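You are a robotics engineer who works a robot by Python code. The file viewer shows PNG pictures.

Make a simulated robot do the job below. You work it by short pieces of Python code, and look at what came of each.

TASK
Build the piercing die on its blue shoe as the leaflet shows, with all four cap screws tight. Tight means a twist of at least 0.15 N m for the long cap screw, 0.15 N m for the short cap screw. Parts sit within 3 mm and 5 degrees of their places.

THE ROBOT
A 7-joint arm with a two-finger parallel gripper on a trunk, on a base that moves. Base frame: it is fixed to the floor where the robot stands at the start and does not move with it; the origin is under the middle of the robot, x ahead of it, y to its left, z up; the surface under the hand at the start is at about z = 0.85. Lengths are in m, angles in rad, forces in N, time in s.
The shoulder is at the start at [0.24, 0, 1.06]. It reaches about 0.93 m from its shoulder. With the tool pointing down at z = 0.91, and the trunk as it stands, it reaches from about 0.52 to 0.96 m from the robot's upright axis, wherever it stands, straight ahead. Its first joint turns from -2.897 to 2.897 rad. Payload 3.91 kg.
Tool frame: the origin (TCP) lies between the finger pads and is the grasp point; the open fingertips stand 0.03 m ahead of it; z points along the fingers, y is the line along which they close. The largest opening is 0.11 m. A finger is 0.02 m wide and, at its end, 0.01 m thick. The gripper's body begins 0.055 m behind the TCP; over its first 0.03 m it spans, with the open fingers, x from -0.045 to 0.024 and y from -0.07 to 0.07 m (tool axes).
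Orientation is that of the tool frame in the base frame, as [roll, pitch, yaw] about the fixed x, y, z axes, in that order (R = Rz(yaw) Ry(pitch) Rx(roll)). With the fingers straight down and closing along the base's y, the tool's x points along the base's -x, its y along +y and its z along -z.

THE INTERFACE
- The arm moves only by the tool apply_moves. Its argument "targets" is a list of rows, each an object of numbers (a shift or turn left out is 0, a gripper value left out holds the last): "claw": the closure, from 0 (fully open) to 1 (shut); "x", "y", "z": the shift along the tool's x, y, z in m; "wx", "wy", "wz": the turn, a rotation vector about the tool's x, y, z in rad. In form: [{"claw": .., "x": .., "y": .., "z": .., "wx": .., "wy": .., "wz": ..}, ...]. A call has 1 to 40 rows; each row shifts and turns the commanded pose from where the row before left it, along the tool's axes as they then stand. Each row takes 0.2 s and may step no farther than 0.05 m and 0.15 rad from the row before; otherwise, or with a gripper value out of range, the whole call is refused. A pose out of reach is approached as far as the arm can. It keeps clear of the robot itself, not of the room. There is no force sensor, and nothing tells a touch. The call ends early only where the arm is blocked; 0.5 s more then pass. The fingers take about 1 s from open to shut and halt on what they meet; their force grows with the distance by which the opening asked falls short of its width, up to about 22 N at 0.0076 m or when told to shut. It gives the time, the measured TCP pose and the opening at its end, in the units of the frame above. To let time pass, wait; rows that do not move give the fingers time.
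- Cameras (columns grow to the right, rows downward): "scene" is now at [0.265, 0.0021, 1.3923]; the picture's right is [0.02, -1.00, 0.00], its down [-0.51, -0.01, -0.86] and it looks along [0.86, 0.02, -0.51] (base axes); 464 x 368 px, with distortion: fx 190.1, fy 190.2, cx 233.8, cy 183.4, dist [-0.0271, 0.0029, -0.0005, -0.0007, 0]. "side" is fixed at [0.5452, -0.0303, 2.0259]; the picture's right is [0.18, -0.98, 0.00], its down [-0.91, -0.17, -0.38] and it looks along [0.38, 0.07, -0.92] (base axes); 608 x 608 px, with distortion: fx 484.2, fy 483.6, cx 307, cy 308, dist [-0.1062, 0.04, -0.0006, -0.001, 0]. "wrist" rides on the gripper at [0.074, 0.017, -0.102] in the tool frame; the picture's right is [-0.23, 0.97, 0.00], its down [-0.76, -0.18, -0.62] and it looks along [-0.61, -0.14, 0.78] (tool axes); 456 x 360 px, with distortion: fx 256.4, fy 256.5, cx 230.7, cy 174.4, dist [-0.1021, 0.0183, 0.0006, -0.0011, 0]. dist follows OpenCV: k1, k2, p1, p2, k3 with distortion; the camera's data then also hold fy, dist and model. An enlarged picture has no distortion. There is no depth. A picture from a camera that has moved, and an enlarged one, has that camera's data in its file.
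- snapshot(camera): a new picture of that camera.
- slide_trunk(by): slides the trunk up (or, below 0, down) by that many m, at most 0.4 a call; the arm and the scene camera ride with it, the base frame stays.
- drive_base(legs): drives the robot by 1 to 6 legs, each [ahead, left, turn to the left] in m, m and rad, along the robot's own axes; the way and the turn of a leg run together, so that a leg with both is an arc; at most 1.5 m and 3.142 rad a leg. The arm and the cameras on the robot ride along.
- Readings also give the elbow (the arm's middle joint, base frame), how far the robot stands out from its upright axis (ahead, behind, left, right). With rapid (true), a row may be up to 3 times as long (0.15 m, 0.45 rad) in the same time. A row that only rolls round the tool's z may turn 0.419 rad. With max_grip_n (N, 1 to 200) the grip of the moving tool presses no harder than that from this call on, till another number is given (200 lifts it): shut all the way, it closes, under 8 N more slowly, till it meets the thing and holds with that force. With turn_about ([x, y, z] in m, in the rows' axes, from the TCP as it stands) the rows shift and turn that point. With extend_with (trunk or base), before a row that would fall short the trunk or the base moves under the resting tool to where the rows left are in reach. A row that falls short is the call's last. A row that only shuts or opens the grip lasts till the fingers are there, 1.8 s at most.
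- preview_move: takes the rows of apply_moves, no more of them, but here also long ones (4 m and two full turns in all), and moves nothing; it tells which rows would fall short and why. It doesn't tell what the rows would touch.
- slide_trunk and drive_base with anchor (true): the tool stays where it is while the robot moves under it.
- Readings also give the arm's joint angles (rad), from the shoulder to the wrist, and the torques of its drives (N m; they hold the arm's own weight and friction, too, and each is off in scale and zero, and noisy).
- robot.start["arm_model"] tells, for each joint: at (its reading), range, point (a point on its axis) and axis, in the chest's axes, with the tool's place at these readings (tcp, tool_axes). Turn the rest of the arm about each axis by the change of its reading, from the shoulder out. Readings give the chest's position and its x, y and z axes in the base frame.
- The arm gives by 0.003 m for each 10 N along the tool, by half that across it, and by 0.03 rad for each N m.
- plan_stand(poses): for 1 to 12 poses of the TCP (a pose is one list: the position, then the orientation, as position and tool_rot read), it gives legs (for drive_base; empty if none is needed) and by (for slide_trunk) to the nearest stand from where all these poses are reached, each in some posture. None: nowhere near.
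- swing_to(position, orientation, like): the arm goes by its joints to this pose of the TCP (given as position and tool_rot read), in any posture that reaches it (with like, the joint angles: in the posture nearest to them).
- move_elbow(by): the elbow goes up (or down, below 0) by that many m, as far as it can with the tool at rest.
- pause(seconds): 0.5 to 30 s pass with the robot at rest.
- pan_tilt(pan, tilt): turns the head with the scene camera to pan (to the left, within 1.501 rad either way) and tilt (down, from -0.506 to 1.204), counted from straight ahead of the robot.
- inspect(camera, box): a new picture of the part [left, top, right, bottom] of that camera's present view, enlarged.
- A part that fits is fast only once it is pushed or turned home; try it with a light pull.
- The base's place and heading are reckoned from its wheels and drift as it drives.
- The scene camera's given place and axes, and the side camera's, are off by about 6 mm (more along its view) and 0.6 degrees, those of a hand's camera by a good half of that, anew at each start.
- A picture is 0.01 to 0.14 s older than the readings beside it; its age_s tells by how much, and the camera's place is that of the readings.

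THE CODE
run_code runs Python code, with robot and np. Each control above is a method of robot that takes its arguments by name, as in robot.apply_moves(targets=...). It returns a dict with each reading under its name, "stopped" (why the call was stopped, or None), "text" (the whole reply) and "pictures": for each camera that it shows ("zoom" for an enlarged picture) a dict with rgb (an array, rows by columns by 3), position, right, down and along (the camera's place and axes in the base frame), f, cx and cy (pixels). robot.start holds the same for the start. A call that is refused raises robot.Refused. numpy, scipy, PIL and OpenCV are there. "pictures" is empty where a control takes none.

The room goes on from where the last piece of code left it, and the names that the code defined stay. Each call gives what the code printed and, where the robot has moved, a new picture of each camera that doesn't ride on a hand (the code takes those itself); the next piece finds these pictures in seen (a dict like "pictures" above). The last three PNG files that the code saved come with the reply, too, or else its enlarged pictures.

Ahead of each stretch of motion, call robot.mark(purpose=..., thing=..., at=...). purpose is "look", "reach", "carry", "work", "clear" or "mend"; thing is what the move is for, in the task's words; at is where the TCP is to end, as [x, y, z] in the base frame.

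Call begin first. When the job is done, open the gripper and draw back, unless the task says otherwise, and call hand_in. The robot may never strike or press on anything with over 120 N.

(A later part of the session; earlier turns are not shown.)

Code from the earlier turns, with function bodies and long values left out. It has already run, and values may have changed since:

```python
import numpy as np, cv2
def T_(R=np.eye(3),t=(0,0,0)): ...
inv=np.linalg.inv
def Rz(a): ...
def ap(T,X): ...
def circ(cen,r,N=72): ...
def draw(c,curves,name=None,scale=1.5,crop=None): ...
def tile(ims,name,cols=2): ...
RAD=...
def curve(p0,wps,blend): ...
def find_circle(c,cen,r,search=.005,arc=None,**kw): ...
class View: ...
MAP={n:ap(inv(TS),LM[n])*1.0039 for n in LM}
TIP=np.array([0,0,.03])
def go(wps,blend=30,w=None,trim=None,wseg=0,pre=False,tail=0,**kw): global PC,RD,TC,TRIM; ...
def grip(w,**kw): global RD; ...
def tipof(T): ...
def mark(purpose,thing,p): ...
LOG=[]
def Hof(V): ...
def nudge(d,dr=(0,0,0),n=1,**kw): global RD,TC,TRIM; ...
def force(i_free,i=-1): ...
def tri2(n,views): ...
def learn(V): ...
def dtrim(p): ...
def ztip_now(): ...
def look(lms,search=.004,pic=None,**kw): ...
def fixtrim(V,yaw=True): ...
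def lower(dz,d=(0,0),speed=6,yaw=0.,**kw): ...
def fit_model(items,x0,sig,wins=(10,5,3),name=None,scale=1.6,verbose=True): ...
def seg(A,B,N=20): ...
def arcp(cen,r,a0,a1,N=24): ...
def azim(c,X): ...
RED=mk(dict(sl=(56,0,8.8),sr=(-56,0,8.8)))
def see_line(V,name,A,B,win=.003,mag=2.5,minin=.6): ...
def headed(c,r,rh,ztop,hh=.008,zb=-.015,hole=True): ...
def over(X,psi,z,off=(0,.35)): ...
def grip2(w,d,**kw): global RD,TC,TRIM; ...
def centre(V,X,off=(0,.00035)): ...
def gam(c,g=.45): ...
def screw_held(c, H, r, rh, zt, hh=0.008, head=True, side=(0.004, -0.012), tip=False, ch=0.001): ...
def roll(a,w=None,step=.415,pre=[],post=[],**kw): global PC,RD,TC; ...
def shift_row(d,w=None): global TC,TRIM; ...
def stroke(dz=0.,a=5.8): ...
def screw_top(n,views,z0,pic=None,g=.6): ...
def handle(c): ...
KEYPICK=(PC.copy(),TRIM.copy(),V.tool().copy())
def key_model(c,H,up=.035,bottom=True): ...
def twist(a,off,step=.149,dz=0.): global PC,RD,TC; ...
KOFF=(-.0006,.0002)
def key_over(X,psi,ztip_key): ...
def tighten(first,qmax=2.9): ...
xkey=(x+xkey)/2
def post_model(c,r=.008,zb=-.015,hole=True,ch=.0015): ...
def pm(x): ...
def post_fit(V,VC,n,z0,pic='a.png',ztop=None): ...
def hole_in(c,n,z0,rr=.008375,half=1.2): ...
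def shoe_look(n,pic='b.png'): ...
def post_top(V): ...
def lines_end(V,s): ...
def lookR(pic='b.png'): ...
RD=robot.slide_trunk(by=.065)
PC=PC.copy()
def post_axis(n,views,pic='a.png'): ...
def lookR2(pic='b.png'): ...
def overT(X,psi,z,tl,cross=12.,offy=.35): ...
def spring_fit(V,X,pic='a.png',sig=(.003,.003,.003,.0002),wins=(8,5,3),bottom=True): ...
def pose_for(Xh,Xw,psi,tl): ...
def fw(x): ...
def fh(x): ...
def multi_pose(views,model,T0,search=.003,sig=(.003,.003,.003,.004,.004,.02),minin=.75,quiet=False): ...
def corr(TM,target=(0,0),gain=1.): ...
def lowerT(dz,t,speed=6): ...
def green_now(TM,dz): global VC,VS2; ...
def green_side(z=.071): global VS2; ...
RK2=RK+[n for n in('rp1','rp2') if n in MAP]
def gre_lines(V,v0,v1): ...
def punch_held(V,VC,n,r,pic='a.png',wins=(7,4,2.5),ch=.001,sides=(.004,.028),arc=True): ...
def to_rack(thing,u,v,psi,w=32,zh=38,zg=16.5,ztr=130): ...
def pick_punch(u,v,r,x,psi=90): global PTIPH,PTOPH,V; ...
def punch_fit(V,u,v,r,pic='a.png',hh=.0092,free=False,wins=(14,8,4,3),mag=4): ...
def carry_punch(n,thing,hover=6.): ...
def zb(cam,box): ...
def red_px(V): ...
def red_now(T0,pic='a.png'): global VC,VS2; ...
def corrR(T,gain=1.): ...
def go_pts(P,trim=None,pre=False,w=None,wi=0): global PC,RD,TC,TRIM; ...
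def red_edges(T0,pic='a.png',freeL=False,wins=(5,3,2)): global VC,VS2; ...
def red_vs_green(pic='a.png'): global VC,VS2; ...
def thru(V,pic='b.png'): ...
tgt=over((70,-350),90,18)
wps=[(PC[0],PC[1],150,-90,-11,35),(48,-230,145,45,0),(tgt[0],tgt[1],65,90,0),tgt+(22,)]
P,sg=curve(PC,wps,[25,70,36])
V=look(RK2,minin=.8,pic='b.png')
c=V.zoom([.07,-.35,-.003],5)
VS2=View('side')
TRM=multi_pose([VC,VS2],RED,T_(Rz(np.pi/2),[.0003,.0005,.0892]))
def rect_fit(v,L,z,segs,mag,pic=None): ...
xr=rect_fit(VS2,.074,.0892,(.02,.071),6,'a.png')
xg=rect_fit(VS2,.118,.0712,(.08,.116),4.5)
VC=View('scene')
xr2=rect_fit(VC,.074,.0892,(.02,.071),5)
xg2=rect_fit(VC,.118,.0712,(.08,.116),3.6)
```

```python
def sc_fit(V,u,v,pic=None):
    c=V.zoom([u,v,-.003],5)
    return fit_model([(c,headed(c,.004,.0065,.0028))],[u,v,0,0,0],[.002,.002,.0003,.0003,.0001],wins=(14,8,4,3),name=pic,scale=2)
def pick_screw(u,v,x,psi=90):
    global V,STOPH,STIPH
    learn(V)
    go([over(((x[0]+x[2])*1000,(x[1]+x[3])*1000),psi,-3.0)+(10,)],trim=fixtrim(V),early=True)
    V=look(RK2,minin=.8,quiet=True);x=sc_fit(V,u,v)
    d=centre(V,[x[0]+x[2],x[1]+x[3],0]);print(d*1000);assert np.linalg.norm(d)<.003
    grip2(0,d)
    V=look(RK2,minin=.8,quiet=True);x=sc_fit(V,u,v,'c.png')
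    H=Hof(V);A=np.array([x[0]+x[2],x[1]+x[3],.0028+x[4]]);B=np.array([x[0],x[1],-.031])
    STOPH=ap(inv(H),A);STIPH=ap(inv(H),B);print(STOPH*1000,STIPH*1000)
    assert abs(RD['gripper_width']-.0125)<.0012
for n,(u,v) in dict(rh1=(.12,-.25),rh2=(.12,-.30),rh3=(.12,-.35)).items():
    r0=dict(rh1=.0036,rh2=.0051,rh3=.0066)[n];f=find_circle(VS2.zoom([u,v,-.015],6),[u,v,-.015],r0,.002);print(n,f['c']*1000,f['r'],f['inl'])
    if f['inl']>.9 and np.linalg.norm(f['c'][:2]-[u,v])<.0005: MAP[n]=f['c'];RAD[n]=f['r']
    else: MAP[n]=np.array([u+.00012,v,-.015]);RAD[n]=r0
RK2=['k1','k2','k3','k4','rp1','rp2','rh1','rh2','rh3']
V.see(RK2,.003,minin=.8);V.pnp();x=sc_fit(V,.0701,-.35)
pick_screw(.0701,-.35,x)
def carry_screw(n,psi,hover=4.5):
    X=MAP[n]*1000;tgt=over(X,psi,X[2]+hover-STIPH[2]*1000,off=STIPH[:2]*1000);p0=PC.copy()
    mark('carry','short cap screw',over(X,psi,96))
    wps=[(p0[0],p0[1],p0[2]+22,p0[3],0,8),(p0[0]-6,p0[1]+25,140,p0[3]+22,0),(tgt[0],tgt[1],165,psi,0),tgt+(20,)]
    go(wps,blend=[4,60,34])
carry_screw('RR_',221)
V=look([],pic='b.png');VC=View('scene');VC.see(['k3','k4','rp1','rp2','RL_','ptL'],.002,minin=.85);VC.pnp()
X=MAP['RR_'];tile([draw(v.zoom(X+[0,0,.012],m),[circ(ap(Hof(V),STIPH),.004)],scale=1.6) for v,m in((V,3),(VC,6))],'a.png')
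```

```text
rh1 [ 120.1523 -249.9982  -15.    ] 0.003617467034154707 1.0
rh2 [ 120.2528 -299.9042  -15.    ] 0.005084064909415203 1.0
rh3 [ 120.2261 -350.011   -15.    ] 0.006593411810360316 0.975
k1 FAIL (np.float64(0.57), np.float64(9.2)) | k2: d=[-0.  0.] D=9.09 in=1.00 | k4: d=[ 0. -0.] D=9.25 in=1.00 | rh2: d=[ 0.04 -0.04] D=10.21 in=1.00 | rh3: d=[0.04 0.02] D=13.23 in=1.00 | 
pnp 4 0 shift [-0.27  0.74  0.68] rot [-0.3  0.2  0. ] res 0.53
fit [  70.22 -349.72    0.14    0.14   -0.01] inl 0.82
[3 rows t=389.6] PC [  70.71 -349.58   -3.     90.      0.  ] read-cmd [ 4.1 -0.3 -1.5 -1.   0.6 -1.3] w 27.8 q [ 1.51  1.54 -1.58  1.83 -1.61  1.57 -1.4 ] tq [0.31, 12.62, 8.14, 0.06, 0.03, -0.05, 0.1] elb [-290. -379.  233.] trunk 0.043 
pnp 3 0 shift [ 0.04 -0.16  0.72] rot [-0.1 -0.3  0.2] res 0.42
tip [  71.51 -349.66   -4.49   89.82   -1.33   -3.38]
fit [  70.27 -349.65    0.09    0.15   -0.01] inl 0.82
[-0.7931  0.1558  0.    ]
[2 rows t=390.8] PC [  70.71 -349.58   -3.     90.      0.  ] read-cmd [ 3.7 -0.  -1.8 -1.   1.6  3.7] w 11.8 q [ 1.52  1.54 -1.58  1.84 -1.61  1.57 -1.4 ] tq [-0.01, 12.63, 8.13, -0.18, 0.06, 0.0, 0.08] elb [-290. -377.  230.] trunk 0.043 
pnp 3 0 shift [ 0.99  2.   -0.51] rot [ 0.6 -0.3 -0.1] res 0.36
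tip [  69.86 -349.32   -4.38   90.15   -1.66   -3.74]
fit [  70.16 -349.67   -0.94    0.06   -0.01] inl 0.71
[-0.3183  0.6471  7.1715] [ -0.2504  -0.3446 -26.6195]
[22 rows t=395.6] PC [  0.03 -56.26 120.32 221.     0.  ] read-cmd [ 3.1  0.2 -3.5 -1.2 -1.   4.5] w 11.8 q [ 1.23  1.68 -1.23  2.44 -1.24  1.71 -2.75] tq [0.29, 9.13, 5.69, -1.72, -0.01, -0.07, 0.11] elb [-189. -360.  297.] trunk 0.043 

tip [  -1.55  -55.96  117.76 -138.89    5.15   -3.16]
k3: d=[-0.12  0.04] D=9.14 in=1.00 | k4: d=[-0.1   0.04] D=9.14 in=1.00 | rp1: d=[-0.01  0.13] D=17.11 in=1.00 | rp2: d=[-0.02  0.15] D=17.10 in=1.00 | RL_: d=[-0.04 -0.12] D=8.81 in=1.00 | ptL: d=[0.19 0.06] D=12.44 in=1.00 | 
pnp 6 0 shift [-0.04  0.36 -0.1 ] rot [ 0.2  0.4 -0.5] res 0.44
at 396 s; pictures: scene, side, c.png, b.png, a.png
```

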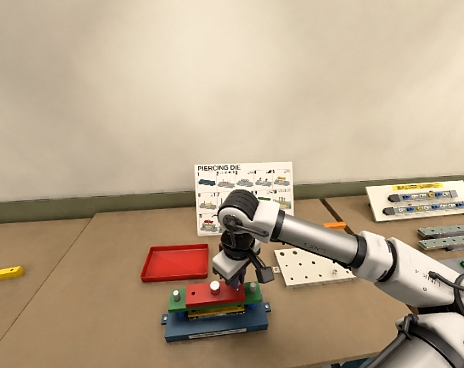

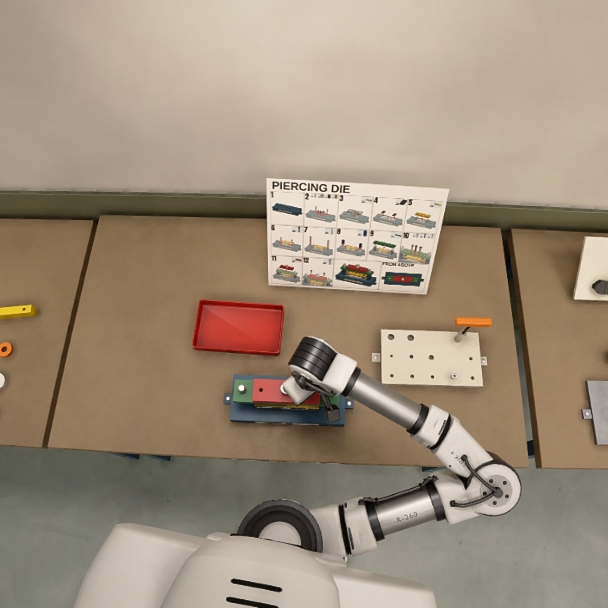

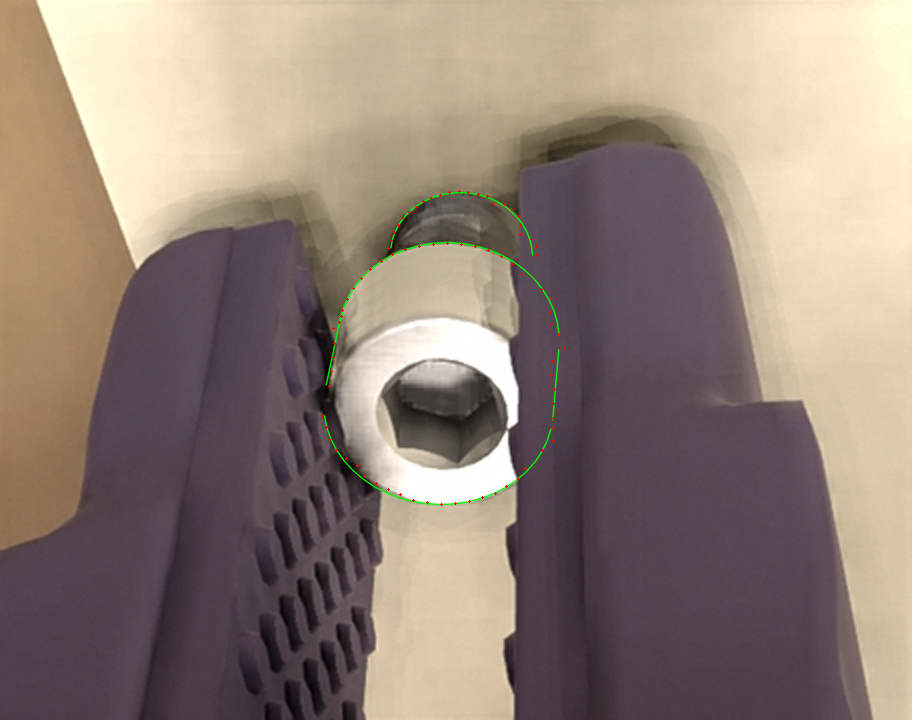

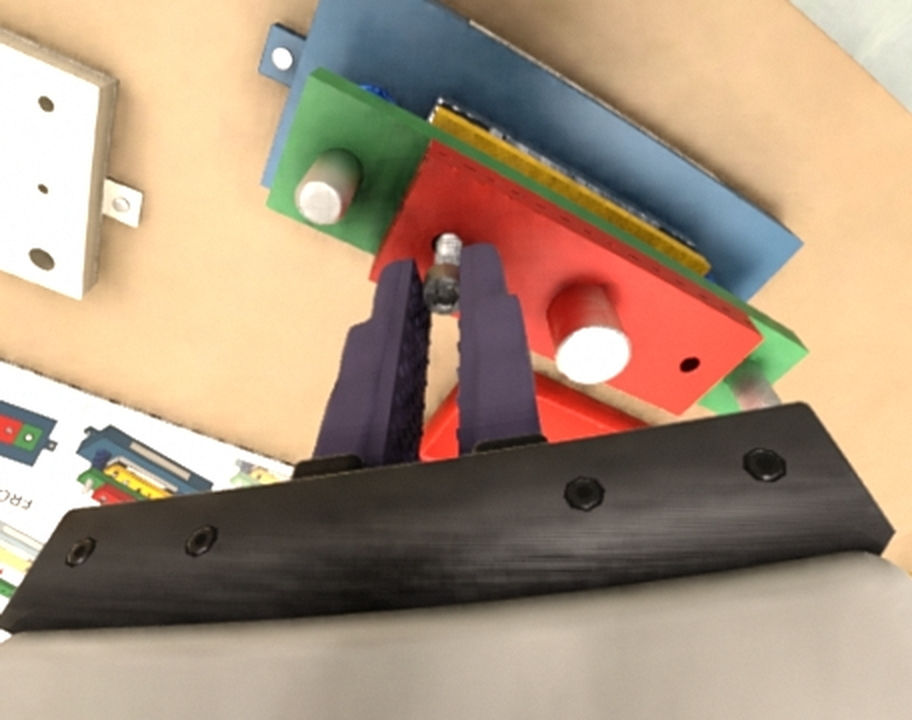

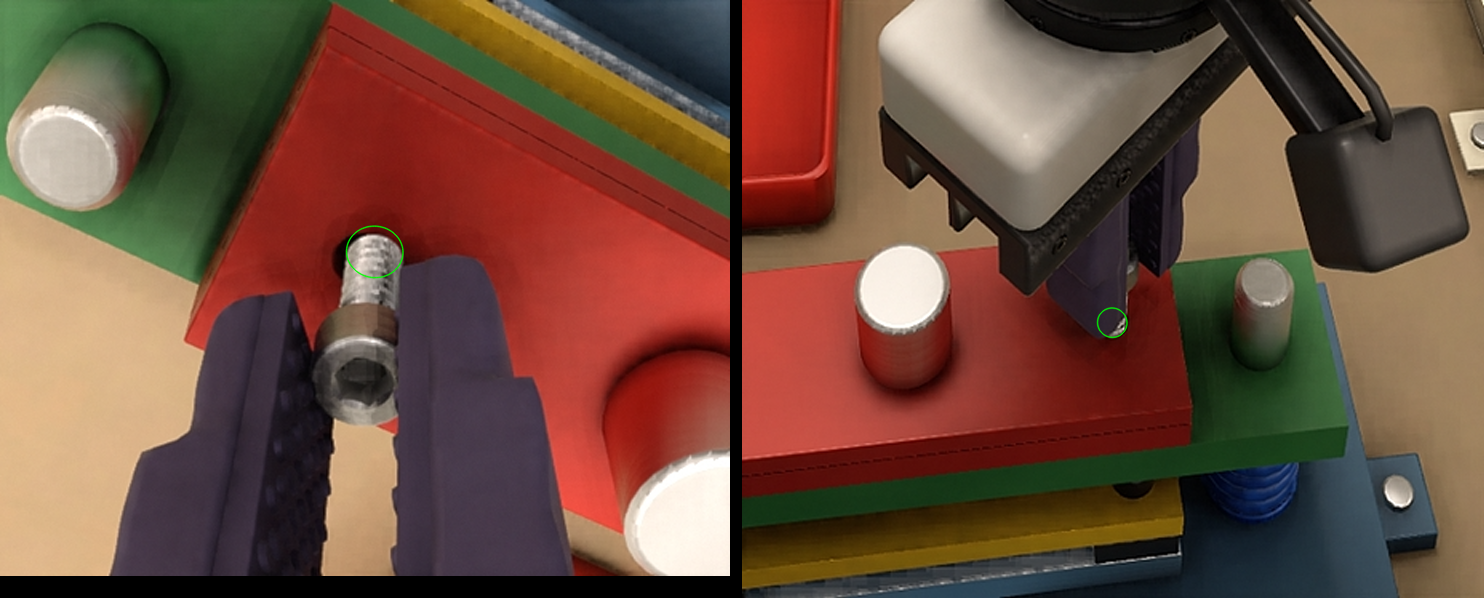

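```python
TRP=T_(Rz(np.pi/2),[0.0,.00018,.0892])
def red_reg(V,s,lines=('front','end'),holes=True):
    V.obs={};V.lines={}
    if holes: V.see(['RL_','RR_'][(0 if s<0 else 1):(1 if s<0 else 2)]+['ptR' if s<0 else 'ptL'],.003,minin=.75)
    L=dict(front=([s*.07,.025,0],[s*.02,.025,0]),end=([s*.074,.022,0],[s*.074,-.018,0]),rear=([s*.07,-.025,0],[s*.03,-.025,0]))
    for n in lines: see_line(V,n,ap(TRP,L[n][0]),ap(TRP,L[n][1]),win=.0025,mag=3.3)
    V.pnp();print(np.round(tipof(V.tool()),2))
red_reg(V,-1)
def screw_now(V,n,pic='a.png',hole=True):
    H=Hof(V);c=gam(V.zoom(ap(H,[0,0,-.012]),5.5),.6)
    x=fit_model([(c,screw_held(c,H,.0039,.0065,STOPH[2],side=(.004,-.012)))],[STOPH[0],.0003,STIPH[2],0,0],[.0004,.001,.0001,.0002,.0005],wins=(9,5,3),name=pic,scale=2)
    B=ap(H,x[:3]);print('tip-hole',np.round((B-MAP[n])*1000,2),'top-hole',np.round((ap(H,[x[0]+x[3],x[1]+x[4],STOPH[2]])-MAP[n])*1000,2));return x,B
xs,B=screw_now(V,'RR_')
c=gam(V.zoom(MAP['RR_'],6),.5);draw(c,[circ(MAP['RR_'],.0044)],'c.png',2);
```

```text
RL_: d=[ 1.5  -0.16] D=8.72 in=1.00 | ptR FAIL (np.float64(0.53), np.float64(12.7)) | 
front [-0.71 -0.  ] [-0.66 -0.  ] 0.7 | end [-0.   -0.66] [ 0.   -0.58] 0.63 | pnp 1 2 shift [0.32 1.09 0.26] rot [  0.9   1.6 -16.1] res 3.81
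[  -1.25  -54.96  117.99 -138.11    8.48  -11.29]
fit [ -0.43  -0.21 -26.62   0.02   0.66] inl 0.84
tip-hole [-0.84  1.02  2.17] top-hole [-0.7   0.9  35.96]
at 396 s; pictures: a.png, c.png
```

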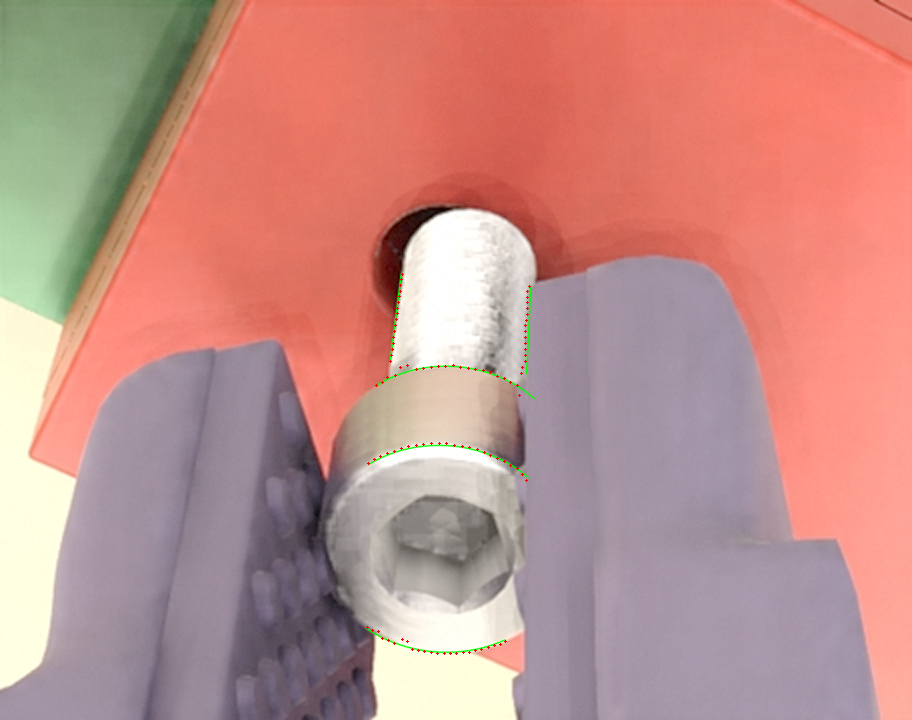

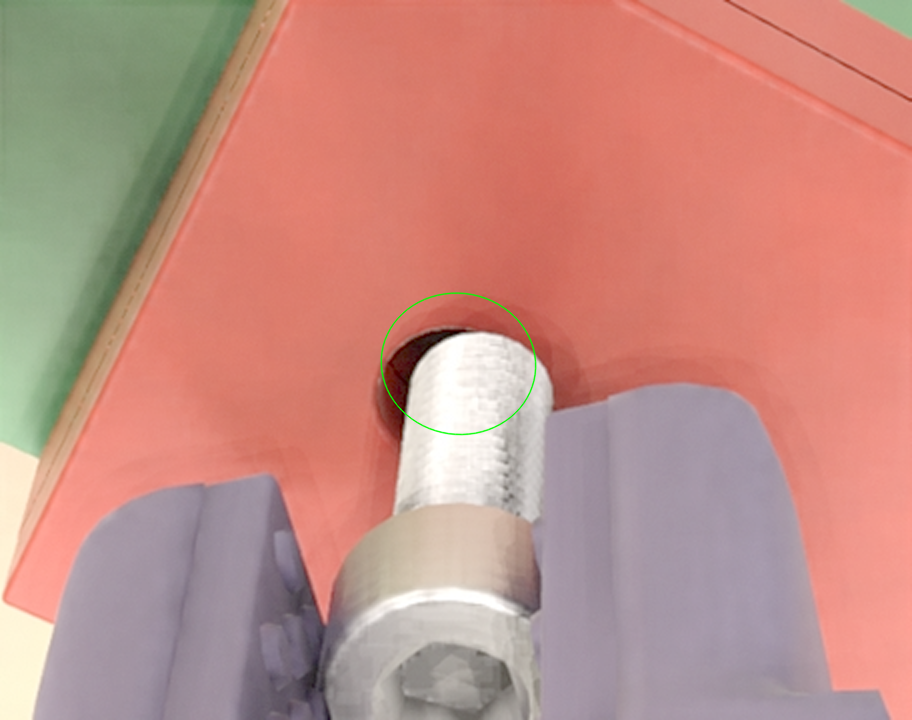

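```python
V.obs={};V.lines={};V.update()
V.see(['RL_','k3','rp1','rh1'],.004,minin=.75);V.pnp();print(np.round(tipof(V.tool()),2))
def hole_arc(V,n,a0,a1,pic='c.png',wins=(16,8,4,2.5)):
    X=MAP[n];c=gam(V.zoom(X,6),.5);a=azim(c,X)
    x=fit_model([(c,lambda x:[arcp([x[0],x[1],X[2]],.00443,a+a0,a+a1,30)])],X[:2],[.002,.002],wins=wins,name=pic,scale=2)
    V.obs[n]=(c.nrm([x[0],x[1],X[2]]),.0003);print('hole seen at',np.round((x-X[:2])*1000,2));V.pnp();print(np.round(tipof(V.tool()),2))
draw(gam(V.zoom(MAP['RR_'],6),.5),[circ(MAP['RR_'],.0044),(arcp(MAP['RR_'],.005,azim(V.cams[0],MAP['RR_']),azim(V.cams[0],MAP['RR_'])+1.5),(255,255,0))],'a.png',2);
```

```text
RL_: d=[ 1.5  -0.16] D=8.72 in=1.00 | k3: d=[ 1.63 -0.64] D=9.14 in=1.00 | rp1: d=[ 2.01 -0.78] D=17.08 in=1.00 | rh1: d=[ 1.85 -0.69] D=7.11 in=1.00 | 
pnp 4 0 shift [-1.16  0.27 -0.15] rot [1.  0.9 0.4] res 0.36
[  -2.89  -55.63  117.52 -138.87    3.83   -2.79]
at 396 s; pictures: a.png
```

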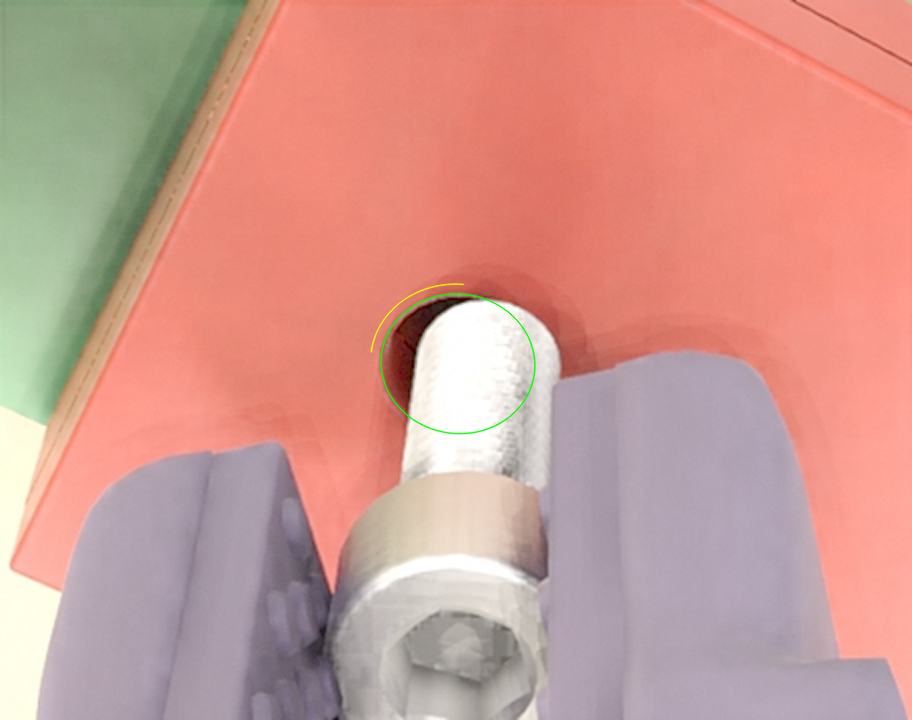

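```python
hole_arc(V,'RR_',0.05,2.2,wins=(6,3,2.5))
xs,B=screw_now(V,'RR_');learn(V)
d=(MAP['RR_']-B)[:2];print(d*1000)
nudge([d[0]*.9,d[1]*.9,0],n=1)
V=look(['RL_','k3','rp1','rh1'],minin=.75,quiet=True)
xs,B=screw_now(V,'RR_')
draw(gam(V.zoom(MAP['RR_'],6),.5),[circ(MAP['RR_'],.0044)],'c.png',2);
```

```text
fit [  0.13 -55.57] inl 0.8
hole seen at [0.14 0.27]
pnp 5 0 shift [-1.42 -0.28 -0.18] rot [-0.6  1.9  0.7] res 0.57
[  -3.03  -55.94  117.61 -138.85    4.82   -1.21]
fit [ -0.43  -0.22 -26.62   0.05   0.69] inl 0.79
tip-hole [-2.72  0.31  1.79] top-hole [-2.46 -0.2  35.58]
[ 2.7165 -0.3126]
[1 rows t=396.1] PC [  0.03 -56.26 120.32 221.     0.  ] read-cmd [ 2.3  0.2 -3.5 -2.7 -2.4  4.5] w 11.8 q [ 1.22  1.68 -1.23  2.44 -1.24  1.71 -2.75] tq [-0.09, 9.14, 5.88, -1.94, -0.03, -0.05, 0.07] elb [-189. -360.  293.] trunk 0.043 
pnp 4 0 shift [-2.63  0.94  0.15] rot [-0.2 -0.7  0.8] res 0.41
tip [  -0.29  -55.93  117.97 -138.93    3.28   -3.35]
fit [ -0.46  -0.22 -26.62   0.07   0.7 ] inl 0.8
tip-hole [0.01 0.29 2.15] top-hole [ 0.31 -0.17 35.95]
at 396 s; pictures: scene, side, a.png, c.png
```

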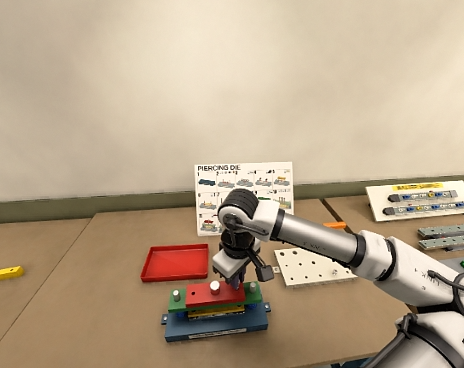

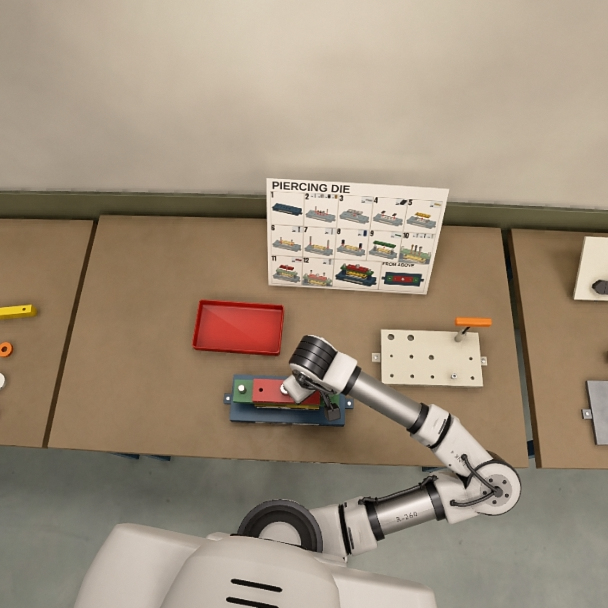

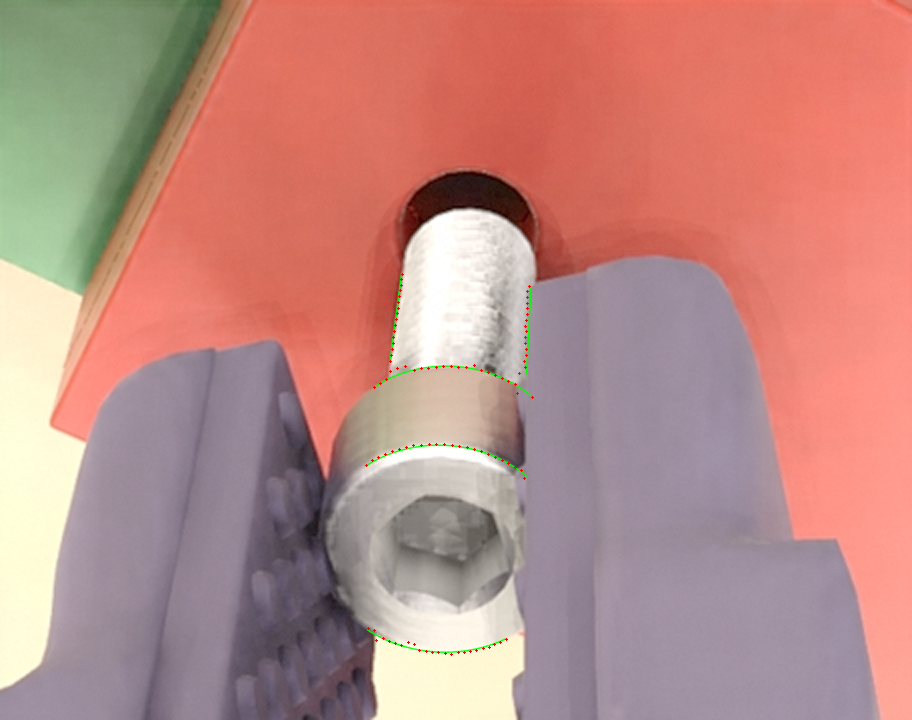

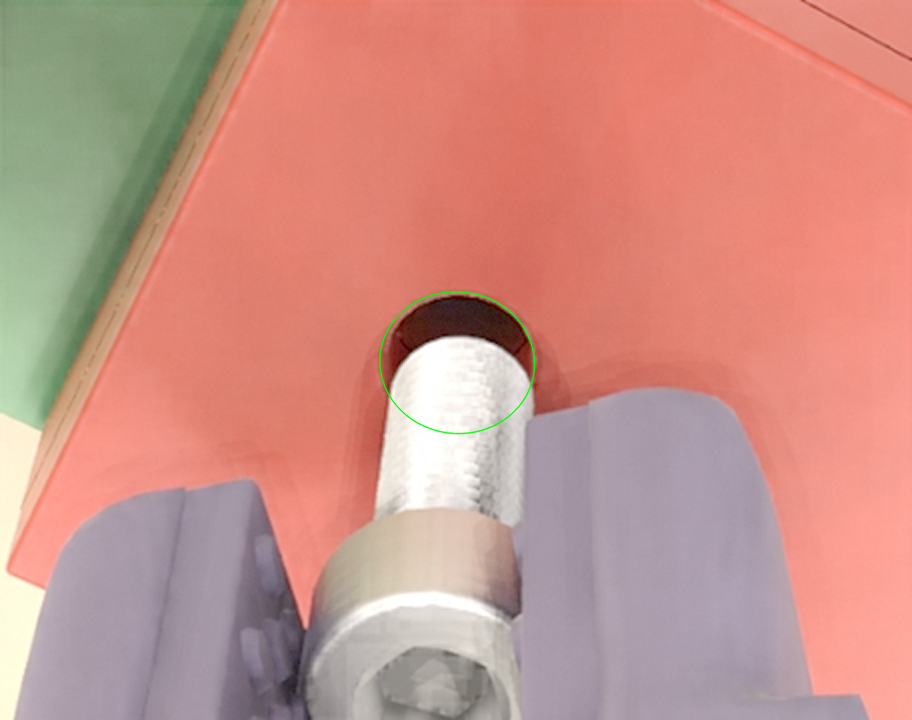

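```python
i0=len(LOG)-1
lower(8,d=(-.0002,-.0001),speed=3);F=force(i0);print(F,ztip_now())
if F[2]<3.5:
    lower(16.8,d=(.0002,.0003),speed=5);print(force(i0),ztip_now())
V=look(['RL_','k3','rp1','rh1'],minin=.75,quiet=True,pic='b.png');print('top',ap(Hof(V),STOPH)*1000)
c=V.zoom(ap(Hof(V),STOPH),6);draw(gam(c,.6),[circ(ap(Hof(V),STOPH-[0,0,.0003]),.0063)],'a.png',1.5);
```

```text
[3 rows t=397.0] PC [  0.03 -56.26 112.32 221.     0.  ] read-cmd [ 2.8 -0.5 -1.8 -2.  -1.7 -0.5] w 11.8 q [ 1.23  1.67 -1.25  2.44 -1.26  1.7  -2.75] tq [-0.38, 9.59, 5.82, -1.8, -0.1, -0.03, 0.14] elb [-190. -362.  289.] trunk 0.043 
[ 0.08 -0.32  0.25  0.11  0.05  0.06] 0.1119177928149188
[4 rows t=397.9] PC [  0.03 -56.26  95.52 221.     0.  ] read-cmd [ 2.3  0.  -2.   0.9 -1.9  4.5] w 11.8 q [ 1.23  1.66 -1.29  2.45 -1.3   1.67 -2.75] tq [0.87, 8.99, 4.48, -1.79, -0.41, 0.16, 0.02] elb [-191. -360.  284.] trunk 0.043 
[-0.71  1.88  5.39 -0.05  0.06 -0.05] 0.09491775725572929
pnp 4 0 shift [-1.48  0.63 -1.12] rot [-0.9 -1.3 -0.6] res 0.76
tip [   0.13  -55.7    95.71 -138.92    3.28   -3.28]
top [  0.7694 -55.951  102.8853]
at 398 s; pictures: scene, side, b.png, a.png
```

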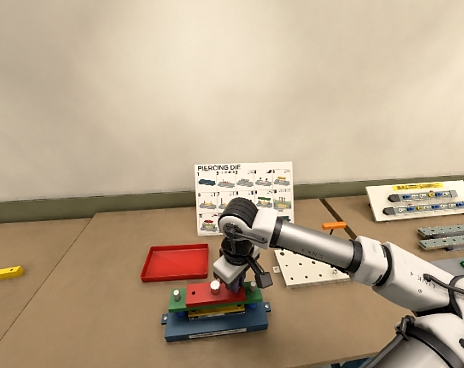

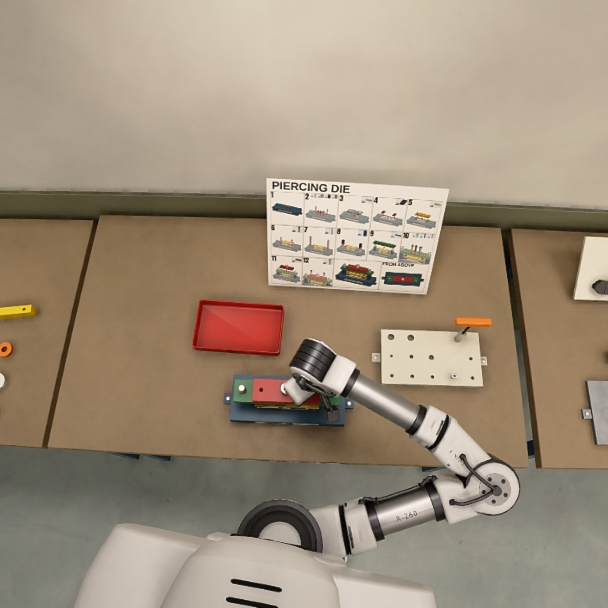

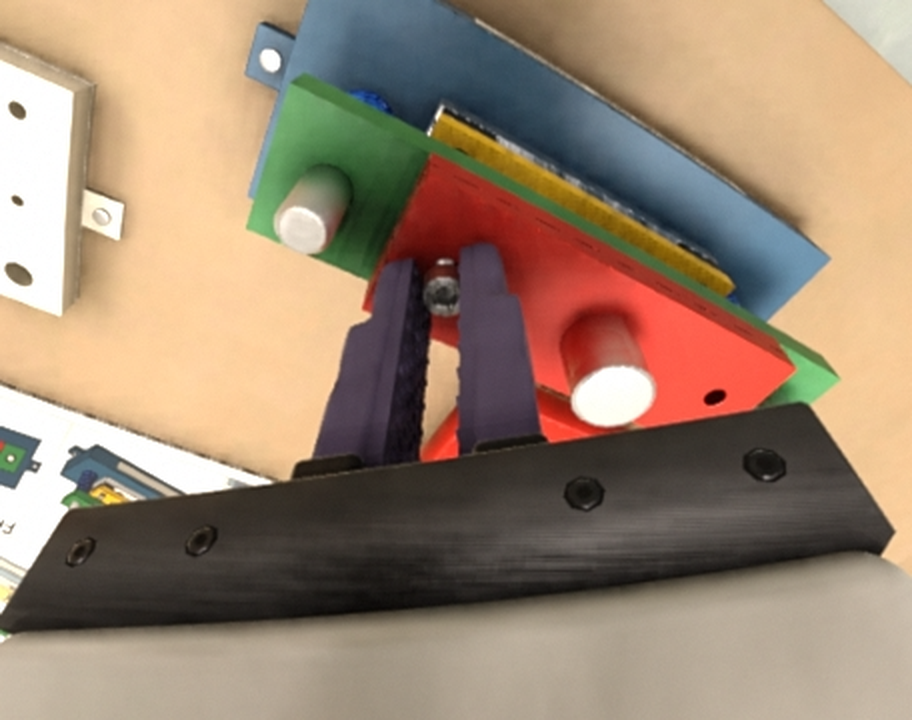

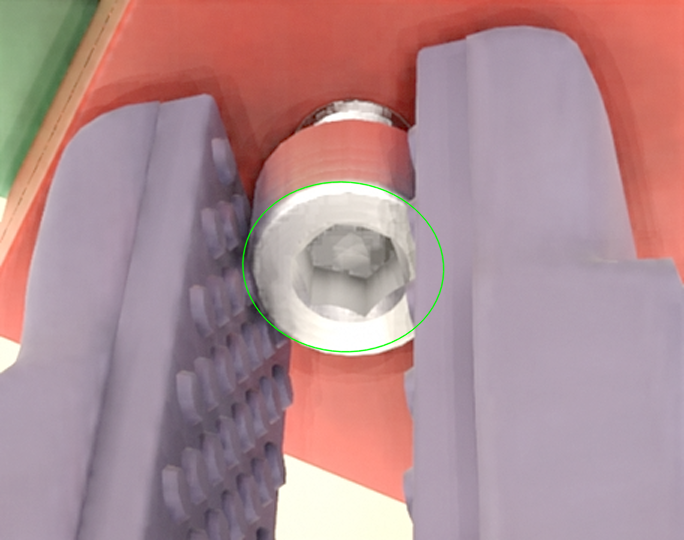

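```python
mark('work','short cap screw',over(MAP['RR_']*1000,221,92))
roll(5.7,pre=shift_row([0,0,-.0009]));print(force(i0),ztip_now())
V=look(['RL_','k3','rp1','rh1'],minin=.75,quiet=True,pic='b.png');print('top',ap(Hof(V),STOPH)*1000)
c=V.zoom(ap(Hof(V),STOPH),6);draw(gam(c,.6),[circ(ap(Hof(V),STOPH-[0,0,.0003]),.0063)],'a.png',1.5);
```

```text
[15 rows t=401.6] PC [   0.03  -56.26   95.52 -105.59    0.  ] read-cmd [ 3.4  0.6 -1.3 -1.2 -4.4  0.3] w 11.8 q [ 1.3   1.96 -1.39  2.45 -1.18  1.38  2.85] tq [-0.04, 8.63, 4.99, -2.18, 0.15, -0.17, 0.05] elb [-218. -344.  381.] trunk 0.043 
[-0.8   0.09  2.09 -0.17 -0.19  0.  ] 0.09471800837363467
tip [   1.75  -54.91   92.92 -105.81    4.74   -1.08]
top [  2.4275 -54.7742 100.0972]
at 402 s; pictures: scene, side, b.png, a.png
```

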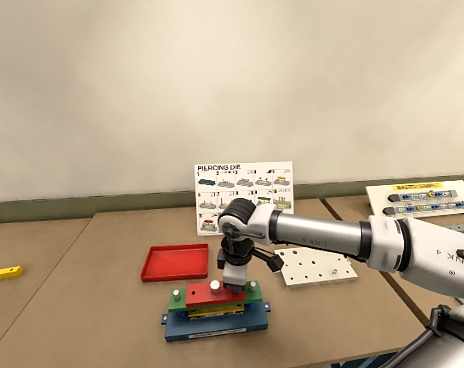

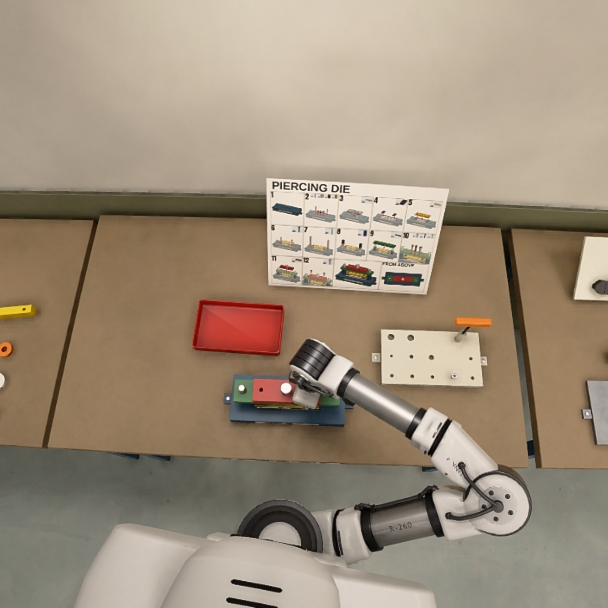

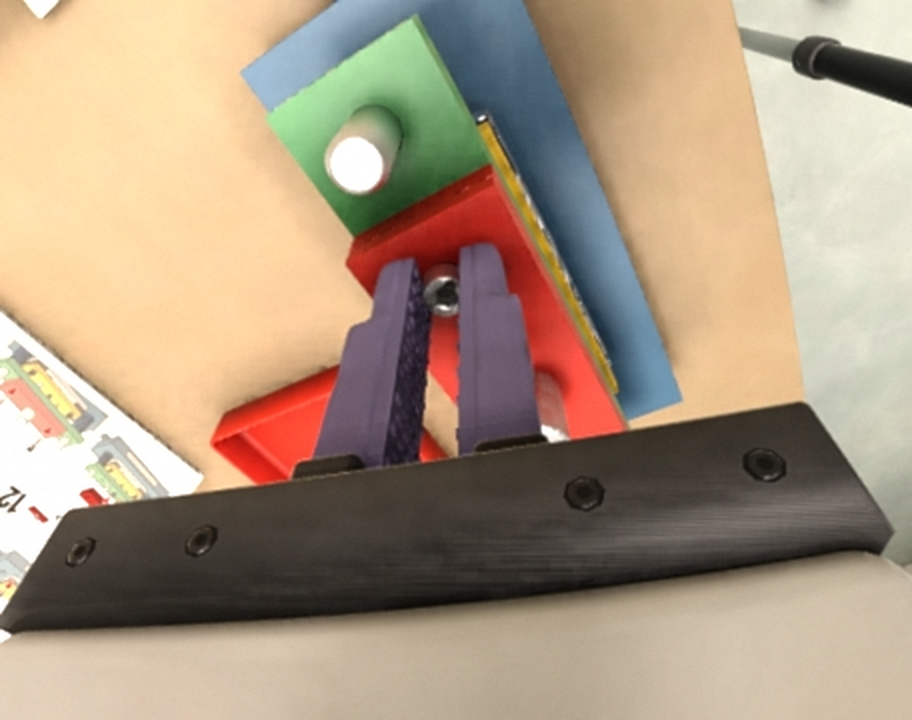

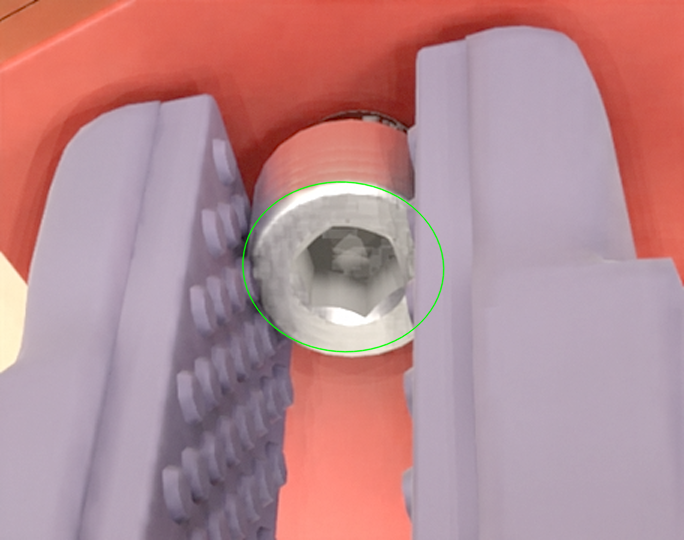

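```python
def gap_pic(name):
    V=look([]);c=V.zoom(ap(Hof(V),[0,0,.003]),6);return draw(gam(c,.6),[],scale=1.3)
ims=[]
for dz in (0,-.0004):
    stroke(dz,5.68);print(force(i0),ztip_now());ims.append(gap_pic(''))
tile(ims,'a.png',2)
```

```text
[15 rows t=405.7] PC [  0.03 -56.26  95.52 219.85   0.  ] read-cmd [ 3.3 -1.6 -3.1 -0.7  3.3  3.5] w 19.7 q [ 1.21  1.59 -1.28  2.45 -1.33  1.74 -2.72] tq [-0.68, 10.06, 6.11, -1.45, 0.19, 0.03, 0.15] elb [-182. -362.  261.] trunk 0.043 
[15 rows t=409.8] PC [   0.03  -56.26   95.52 -105.59    0.  ] read-cmd [ 3.8 -0.2 -4.5  2.1  0.   1.3] w 11.9 q [ 1.29  1.92 -1.39  2.46 -1.21  1.41  2.86] tq [0.9, 9.57, 6.33, -2.95, -0.25, 0.71, 0.02] elb [-213. -346.  370.] trunk 0.043 
[ 0.28  3.63 -4.05 -0.08 -0.1  -0.04] 0.09151775725572923

tip [   1.7   -54.62   90.74 -105.61    3.48    2.83]
[15 rows t=414.6] PC [  0.03 -56.26  95.52 219.85   0.  ] read-cmd [ 3.  -0.7 -4.2 -1.3 -2.4  0.5] w 20.1 q [ 1.23  1.63 -1.29  2.46 -1.32  1.7  -2.73] tq [0.18, 9.2, 5.84, -1.43, 0.01, -0.03, 0.14] elb [-189. -358.  268.] trunk 0.043 
[15 rows t=418.7] PC [   0.03  -56.26   95.52 -105.59    0.  ] read-cmd [ 4.2 -0.6 -3.8 -3.7  1.6 -1.7] w 12.0 q [ 1.3   1.97 -1.4   2.46 -1.19  1.37  2.85] tq [-1.11, 7.9, 5.61, -2.09, 0.45, -0.71, 0.0] elb [-215. -338.  385.] trunk 0.043 
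[-1.2  -2.62  1.22 -0.18 -0.24 -0.04] 0.0918179372553976

tip [   1.22  -56.97   92.13 -105.7     0.83   -3.29]
at 419 s; pictures: scene, side, a.png
```

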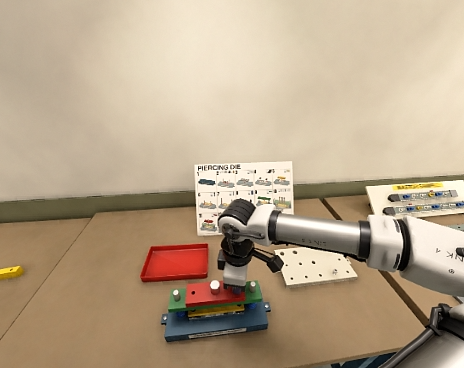

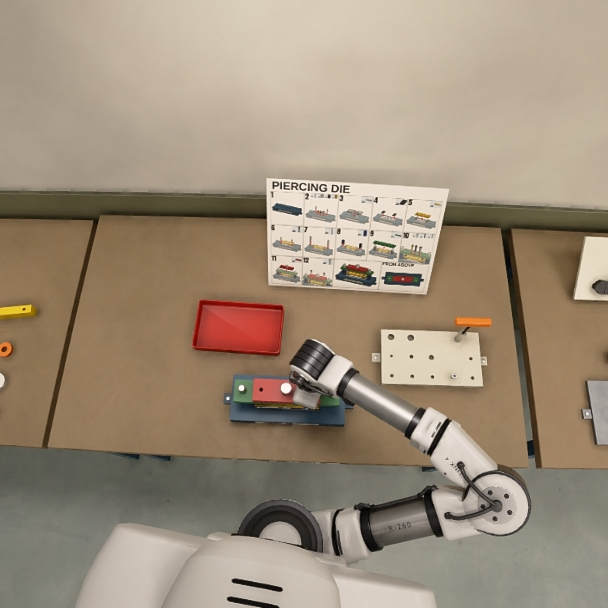

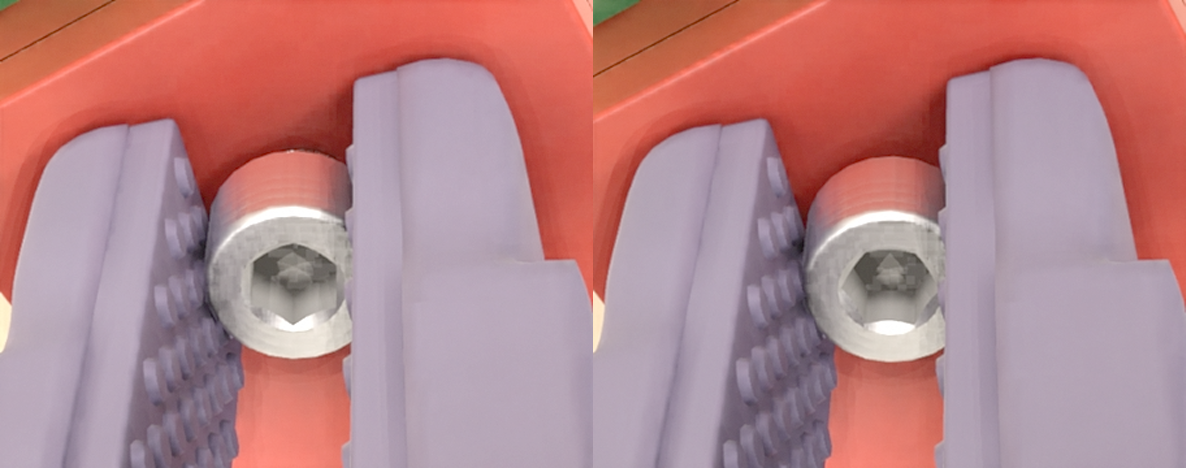

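```python
stroke(.0002,5.68);print(force(i0),ztip_now());ims=[gap_pic('')]
mark('clear','short cap screw',(0,-56,135,PC[3],0))
grip(24)
ims.append(gap_pic(''));tile(ims,'c.png',2)
tgt=over((70,-400),90,18)
wps=[(PC[0],PC[1],150,PC[3],0,35),(48,-270,140,40,0),(tgt[0],tgt[1],65,90,0),tgt+(22,)]
mark('reach','short cap screw',over((70,-400),90,-3))
go(wps,blend=[25,70,36],w=28,wseg=2,trim=dtrim(tgt))
V=look(RK2,minin=.8,pic='b.png');x=sc_fit(V,.0701,-.40)
VC=View('scene');VS2=View('side');VC.see(['k3','k4','rp1','rp2','ptL'],.002,minin=.85);VC.pnp()
xr=rect_fit(VS2,.074,.0892,(.02,.071),6,'a.png');xg=rect_fit(VS2,.118,.0712,(.08,.116),4.5);print((xr-xg)*1000)
f=find_circle(VS2.zoom([0,.056,.0892],6),[0,.056,.0892],.0044,.002);print(f['c']*1000,f['inl']);MAP['RL_']=f['c']
MAP['ssR']=np.array([.0002,-.0553,.098]);screw_top('ssR',[VC,VS2],.098)
```

```text
[15 rows t=423.0] PC [  0.03 -56.26  95.52 219.85   0.  ] read-cmd [ 4.1 -0.4 -2.  -0.5 -0.4  7.5] w 20.0 q [ 1.22  1.6  -1.28  2.45 -1.33  1.73 -2.72] tq [-0.31, 9.75, 5.77, -1.2, -0.02, 0.09, 0.02] elb [-185. -359.  264.] trunk 0.043 
[15 rows t=427.6] PC [   0.03  -56.26   95.52 -105.59    0.  ] read-cmd [ 4.2  0.1 -4.3  1.2 -3.   3.3] w 11.7 q [ 1.3   1.93 -1.39  2.46 -1.21  1.4   2.86] tq [0.5, 9.49, 7.72, -2.85, 0.0, 0.05, -0.01] elb [-219. -344.  376.] trunk 0.043 
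[ 0.38  0.78 -7.25 -0.09 -0.   -0.07] 0.09151785281469718

tip [   1.99  -56.89   90.92 -105.63    4.7     0.39]
[1 rows t=429.0] PC [   0.03  -56.26   95.52 -105.59    0.  ] read-cmd [ 2.5 -0.1 -3.4  1.2 -3.   3.3] w 23.9 q [ 1.3   1.93 -1.39  2.46 -1.21  1.4   2.86] tq [0.38, 8.37, 5.59, -2.13, -0.01, -0.04, 0.1] elb [-215. -340.  375.] trunk 0.043 

tip [   0.44  -55.38   92.25 -105.6     4.82    2.31]
[31 rows t=435.6] PC [  70.35 -400.     18.     90.      0.  ] read-cmd [ 2.9 -0.4 -5.3 -2.   1.6  2.3] w 27.8 q [ 1.52  1.56 -1.54  1.7  -1.58  1.6  -1.53] tq [0.3, 13.56, 8.24, -0.13, 0.01, -0.06, 0.13] elb [-291. -379.  240.] trunk 0.043 
k1: d=[-0.47  0.54] D=9.17 in=1.00 | k2: d=[-0.83  0.49] D=9.15 in=1.00 | rh3: d=[-0.65 -0.27] D=13.11 in=1.00 | 
pnp 3 0 shift [0.38 0.46 1.08] rot [-0.4  1.3 -1. ] res 0.18
tip [  69.64 -400.04   14.39   90.03   -1.67   -3.49]
fit [  70.33 -399.75    0.03    0.18   -0.01] inl 0.75
k3: d=[0.05 0.02] D=9.17 in=1.00 | k4: d=[0.02 0.03] D=9.12 in=1.00 | rp1: d=[0.16 0.08] D=17.05 in=1.00 | rp2: d=[0.13 0.09] D=17.12 in=1.00 | ptL: d=[ 0.21 -0.27] D=12.48 in=1.00 | 
pnp 5 0 shift [-0.29  0.4   0.31] rot [-0.   0.2 -0.4] res 0.32
fit [ 0.42  0.02 -3.92] inl 0.83
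fit [0.95 0.14 2.67] inl 1.0
[-0.5285 -0.1247 -6.59  ]
[ 0.5684 55.8287 89.2   ] 1.0
fit [  0.74 -55.98  97.73] inl 0.94
at 436 s; pictures: scene, side, c.png, b.png, a.png
```

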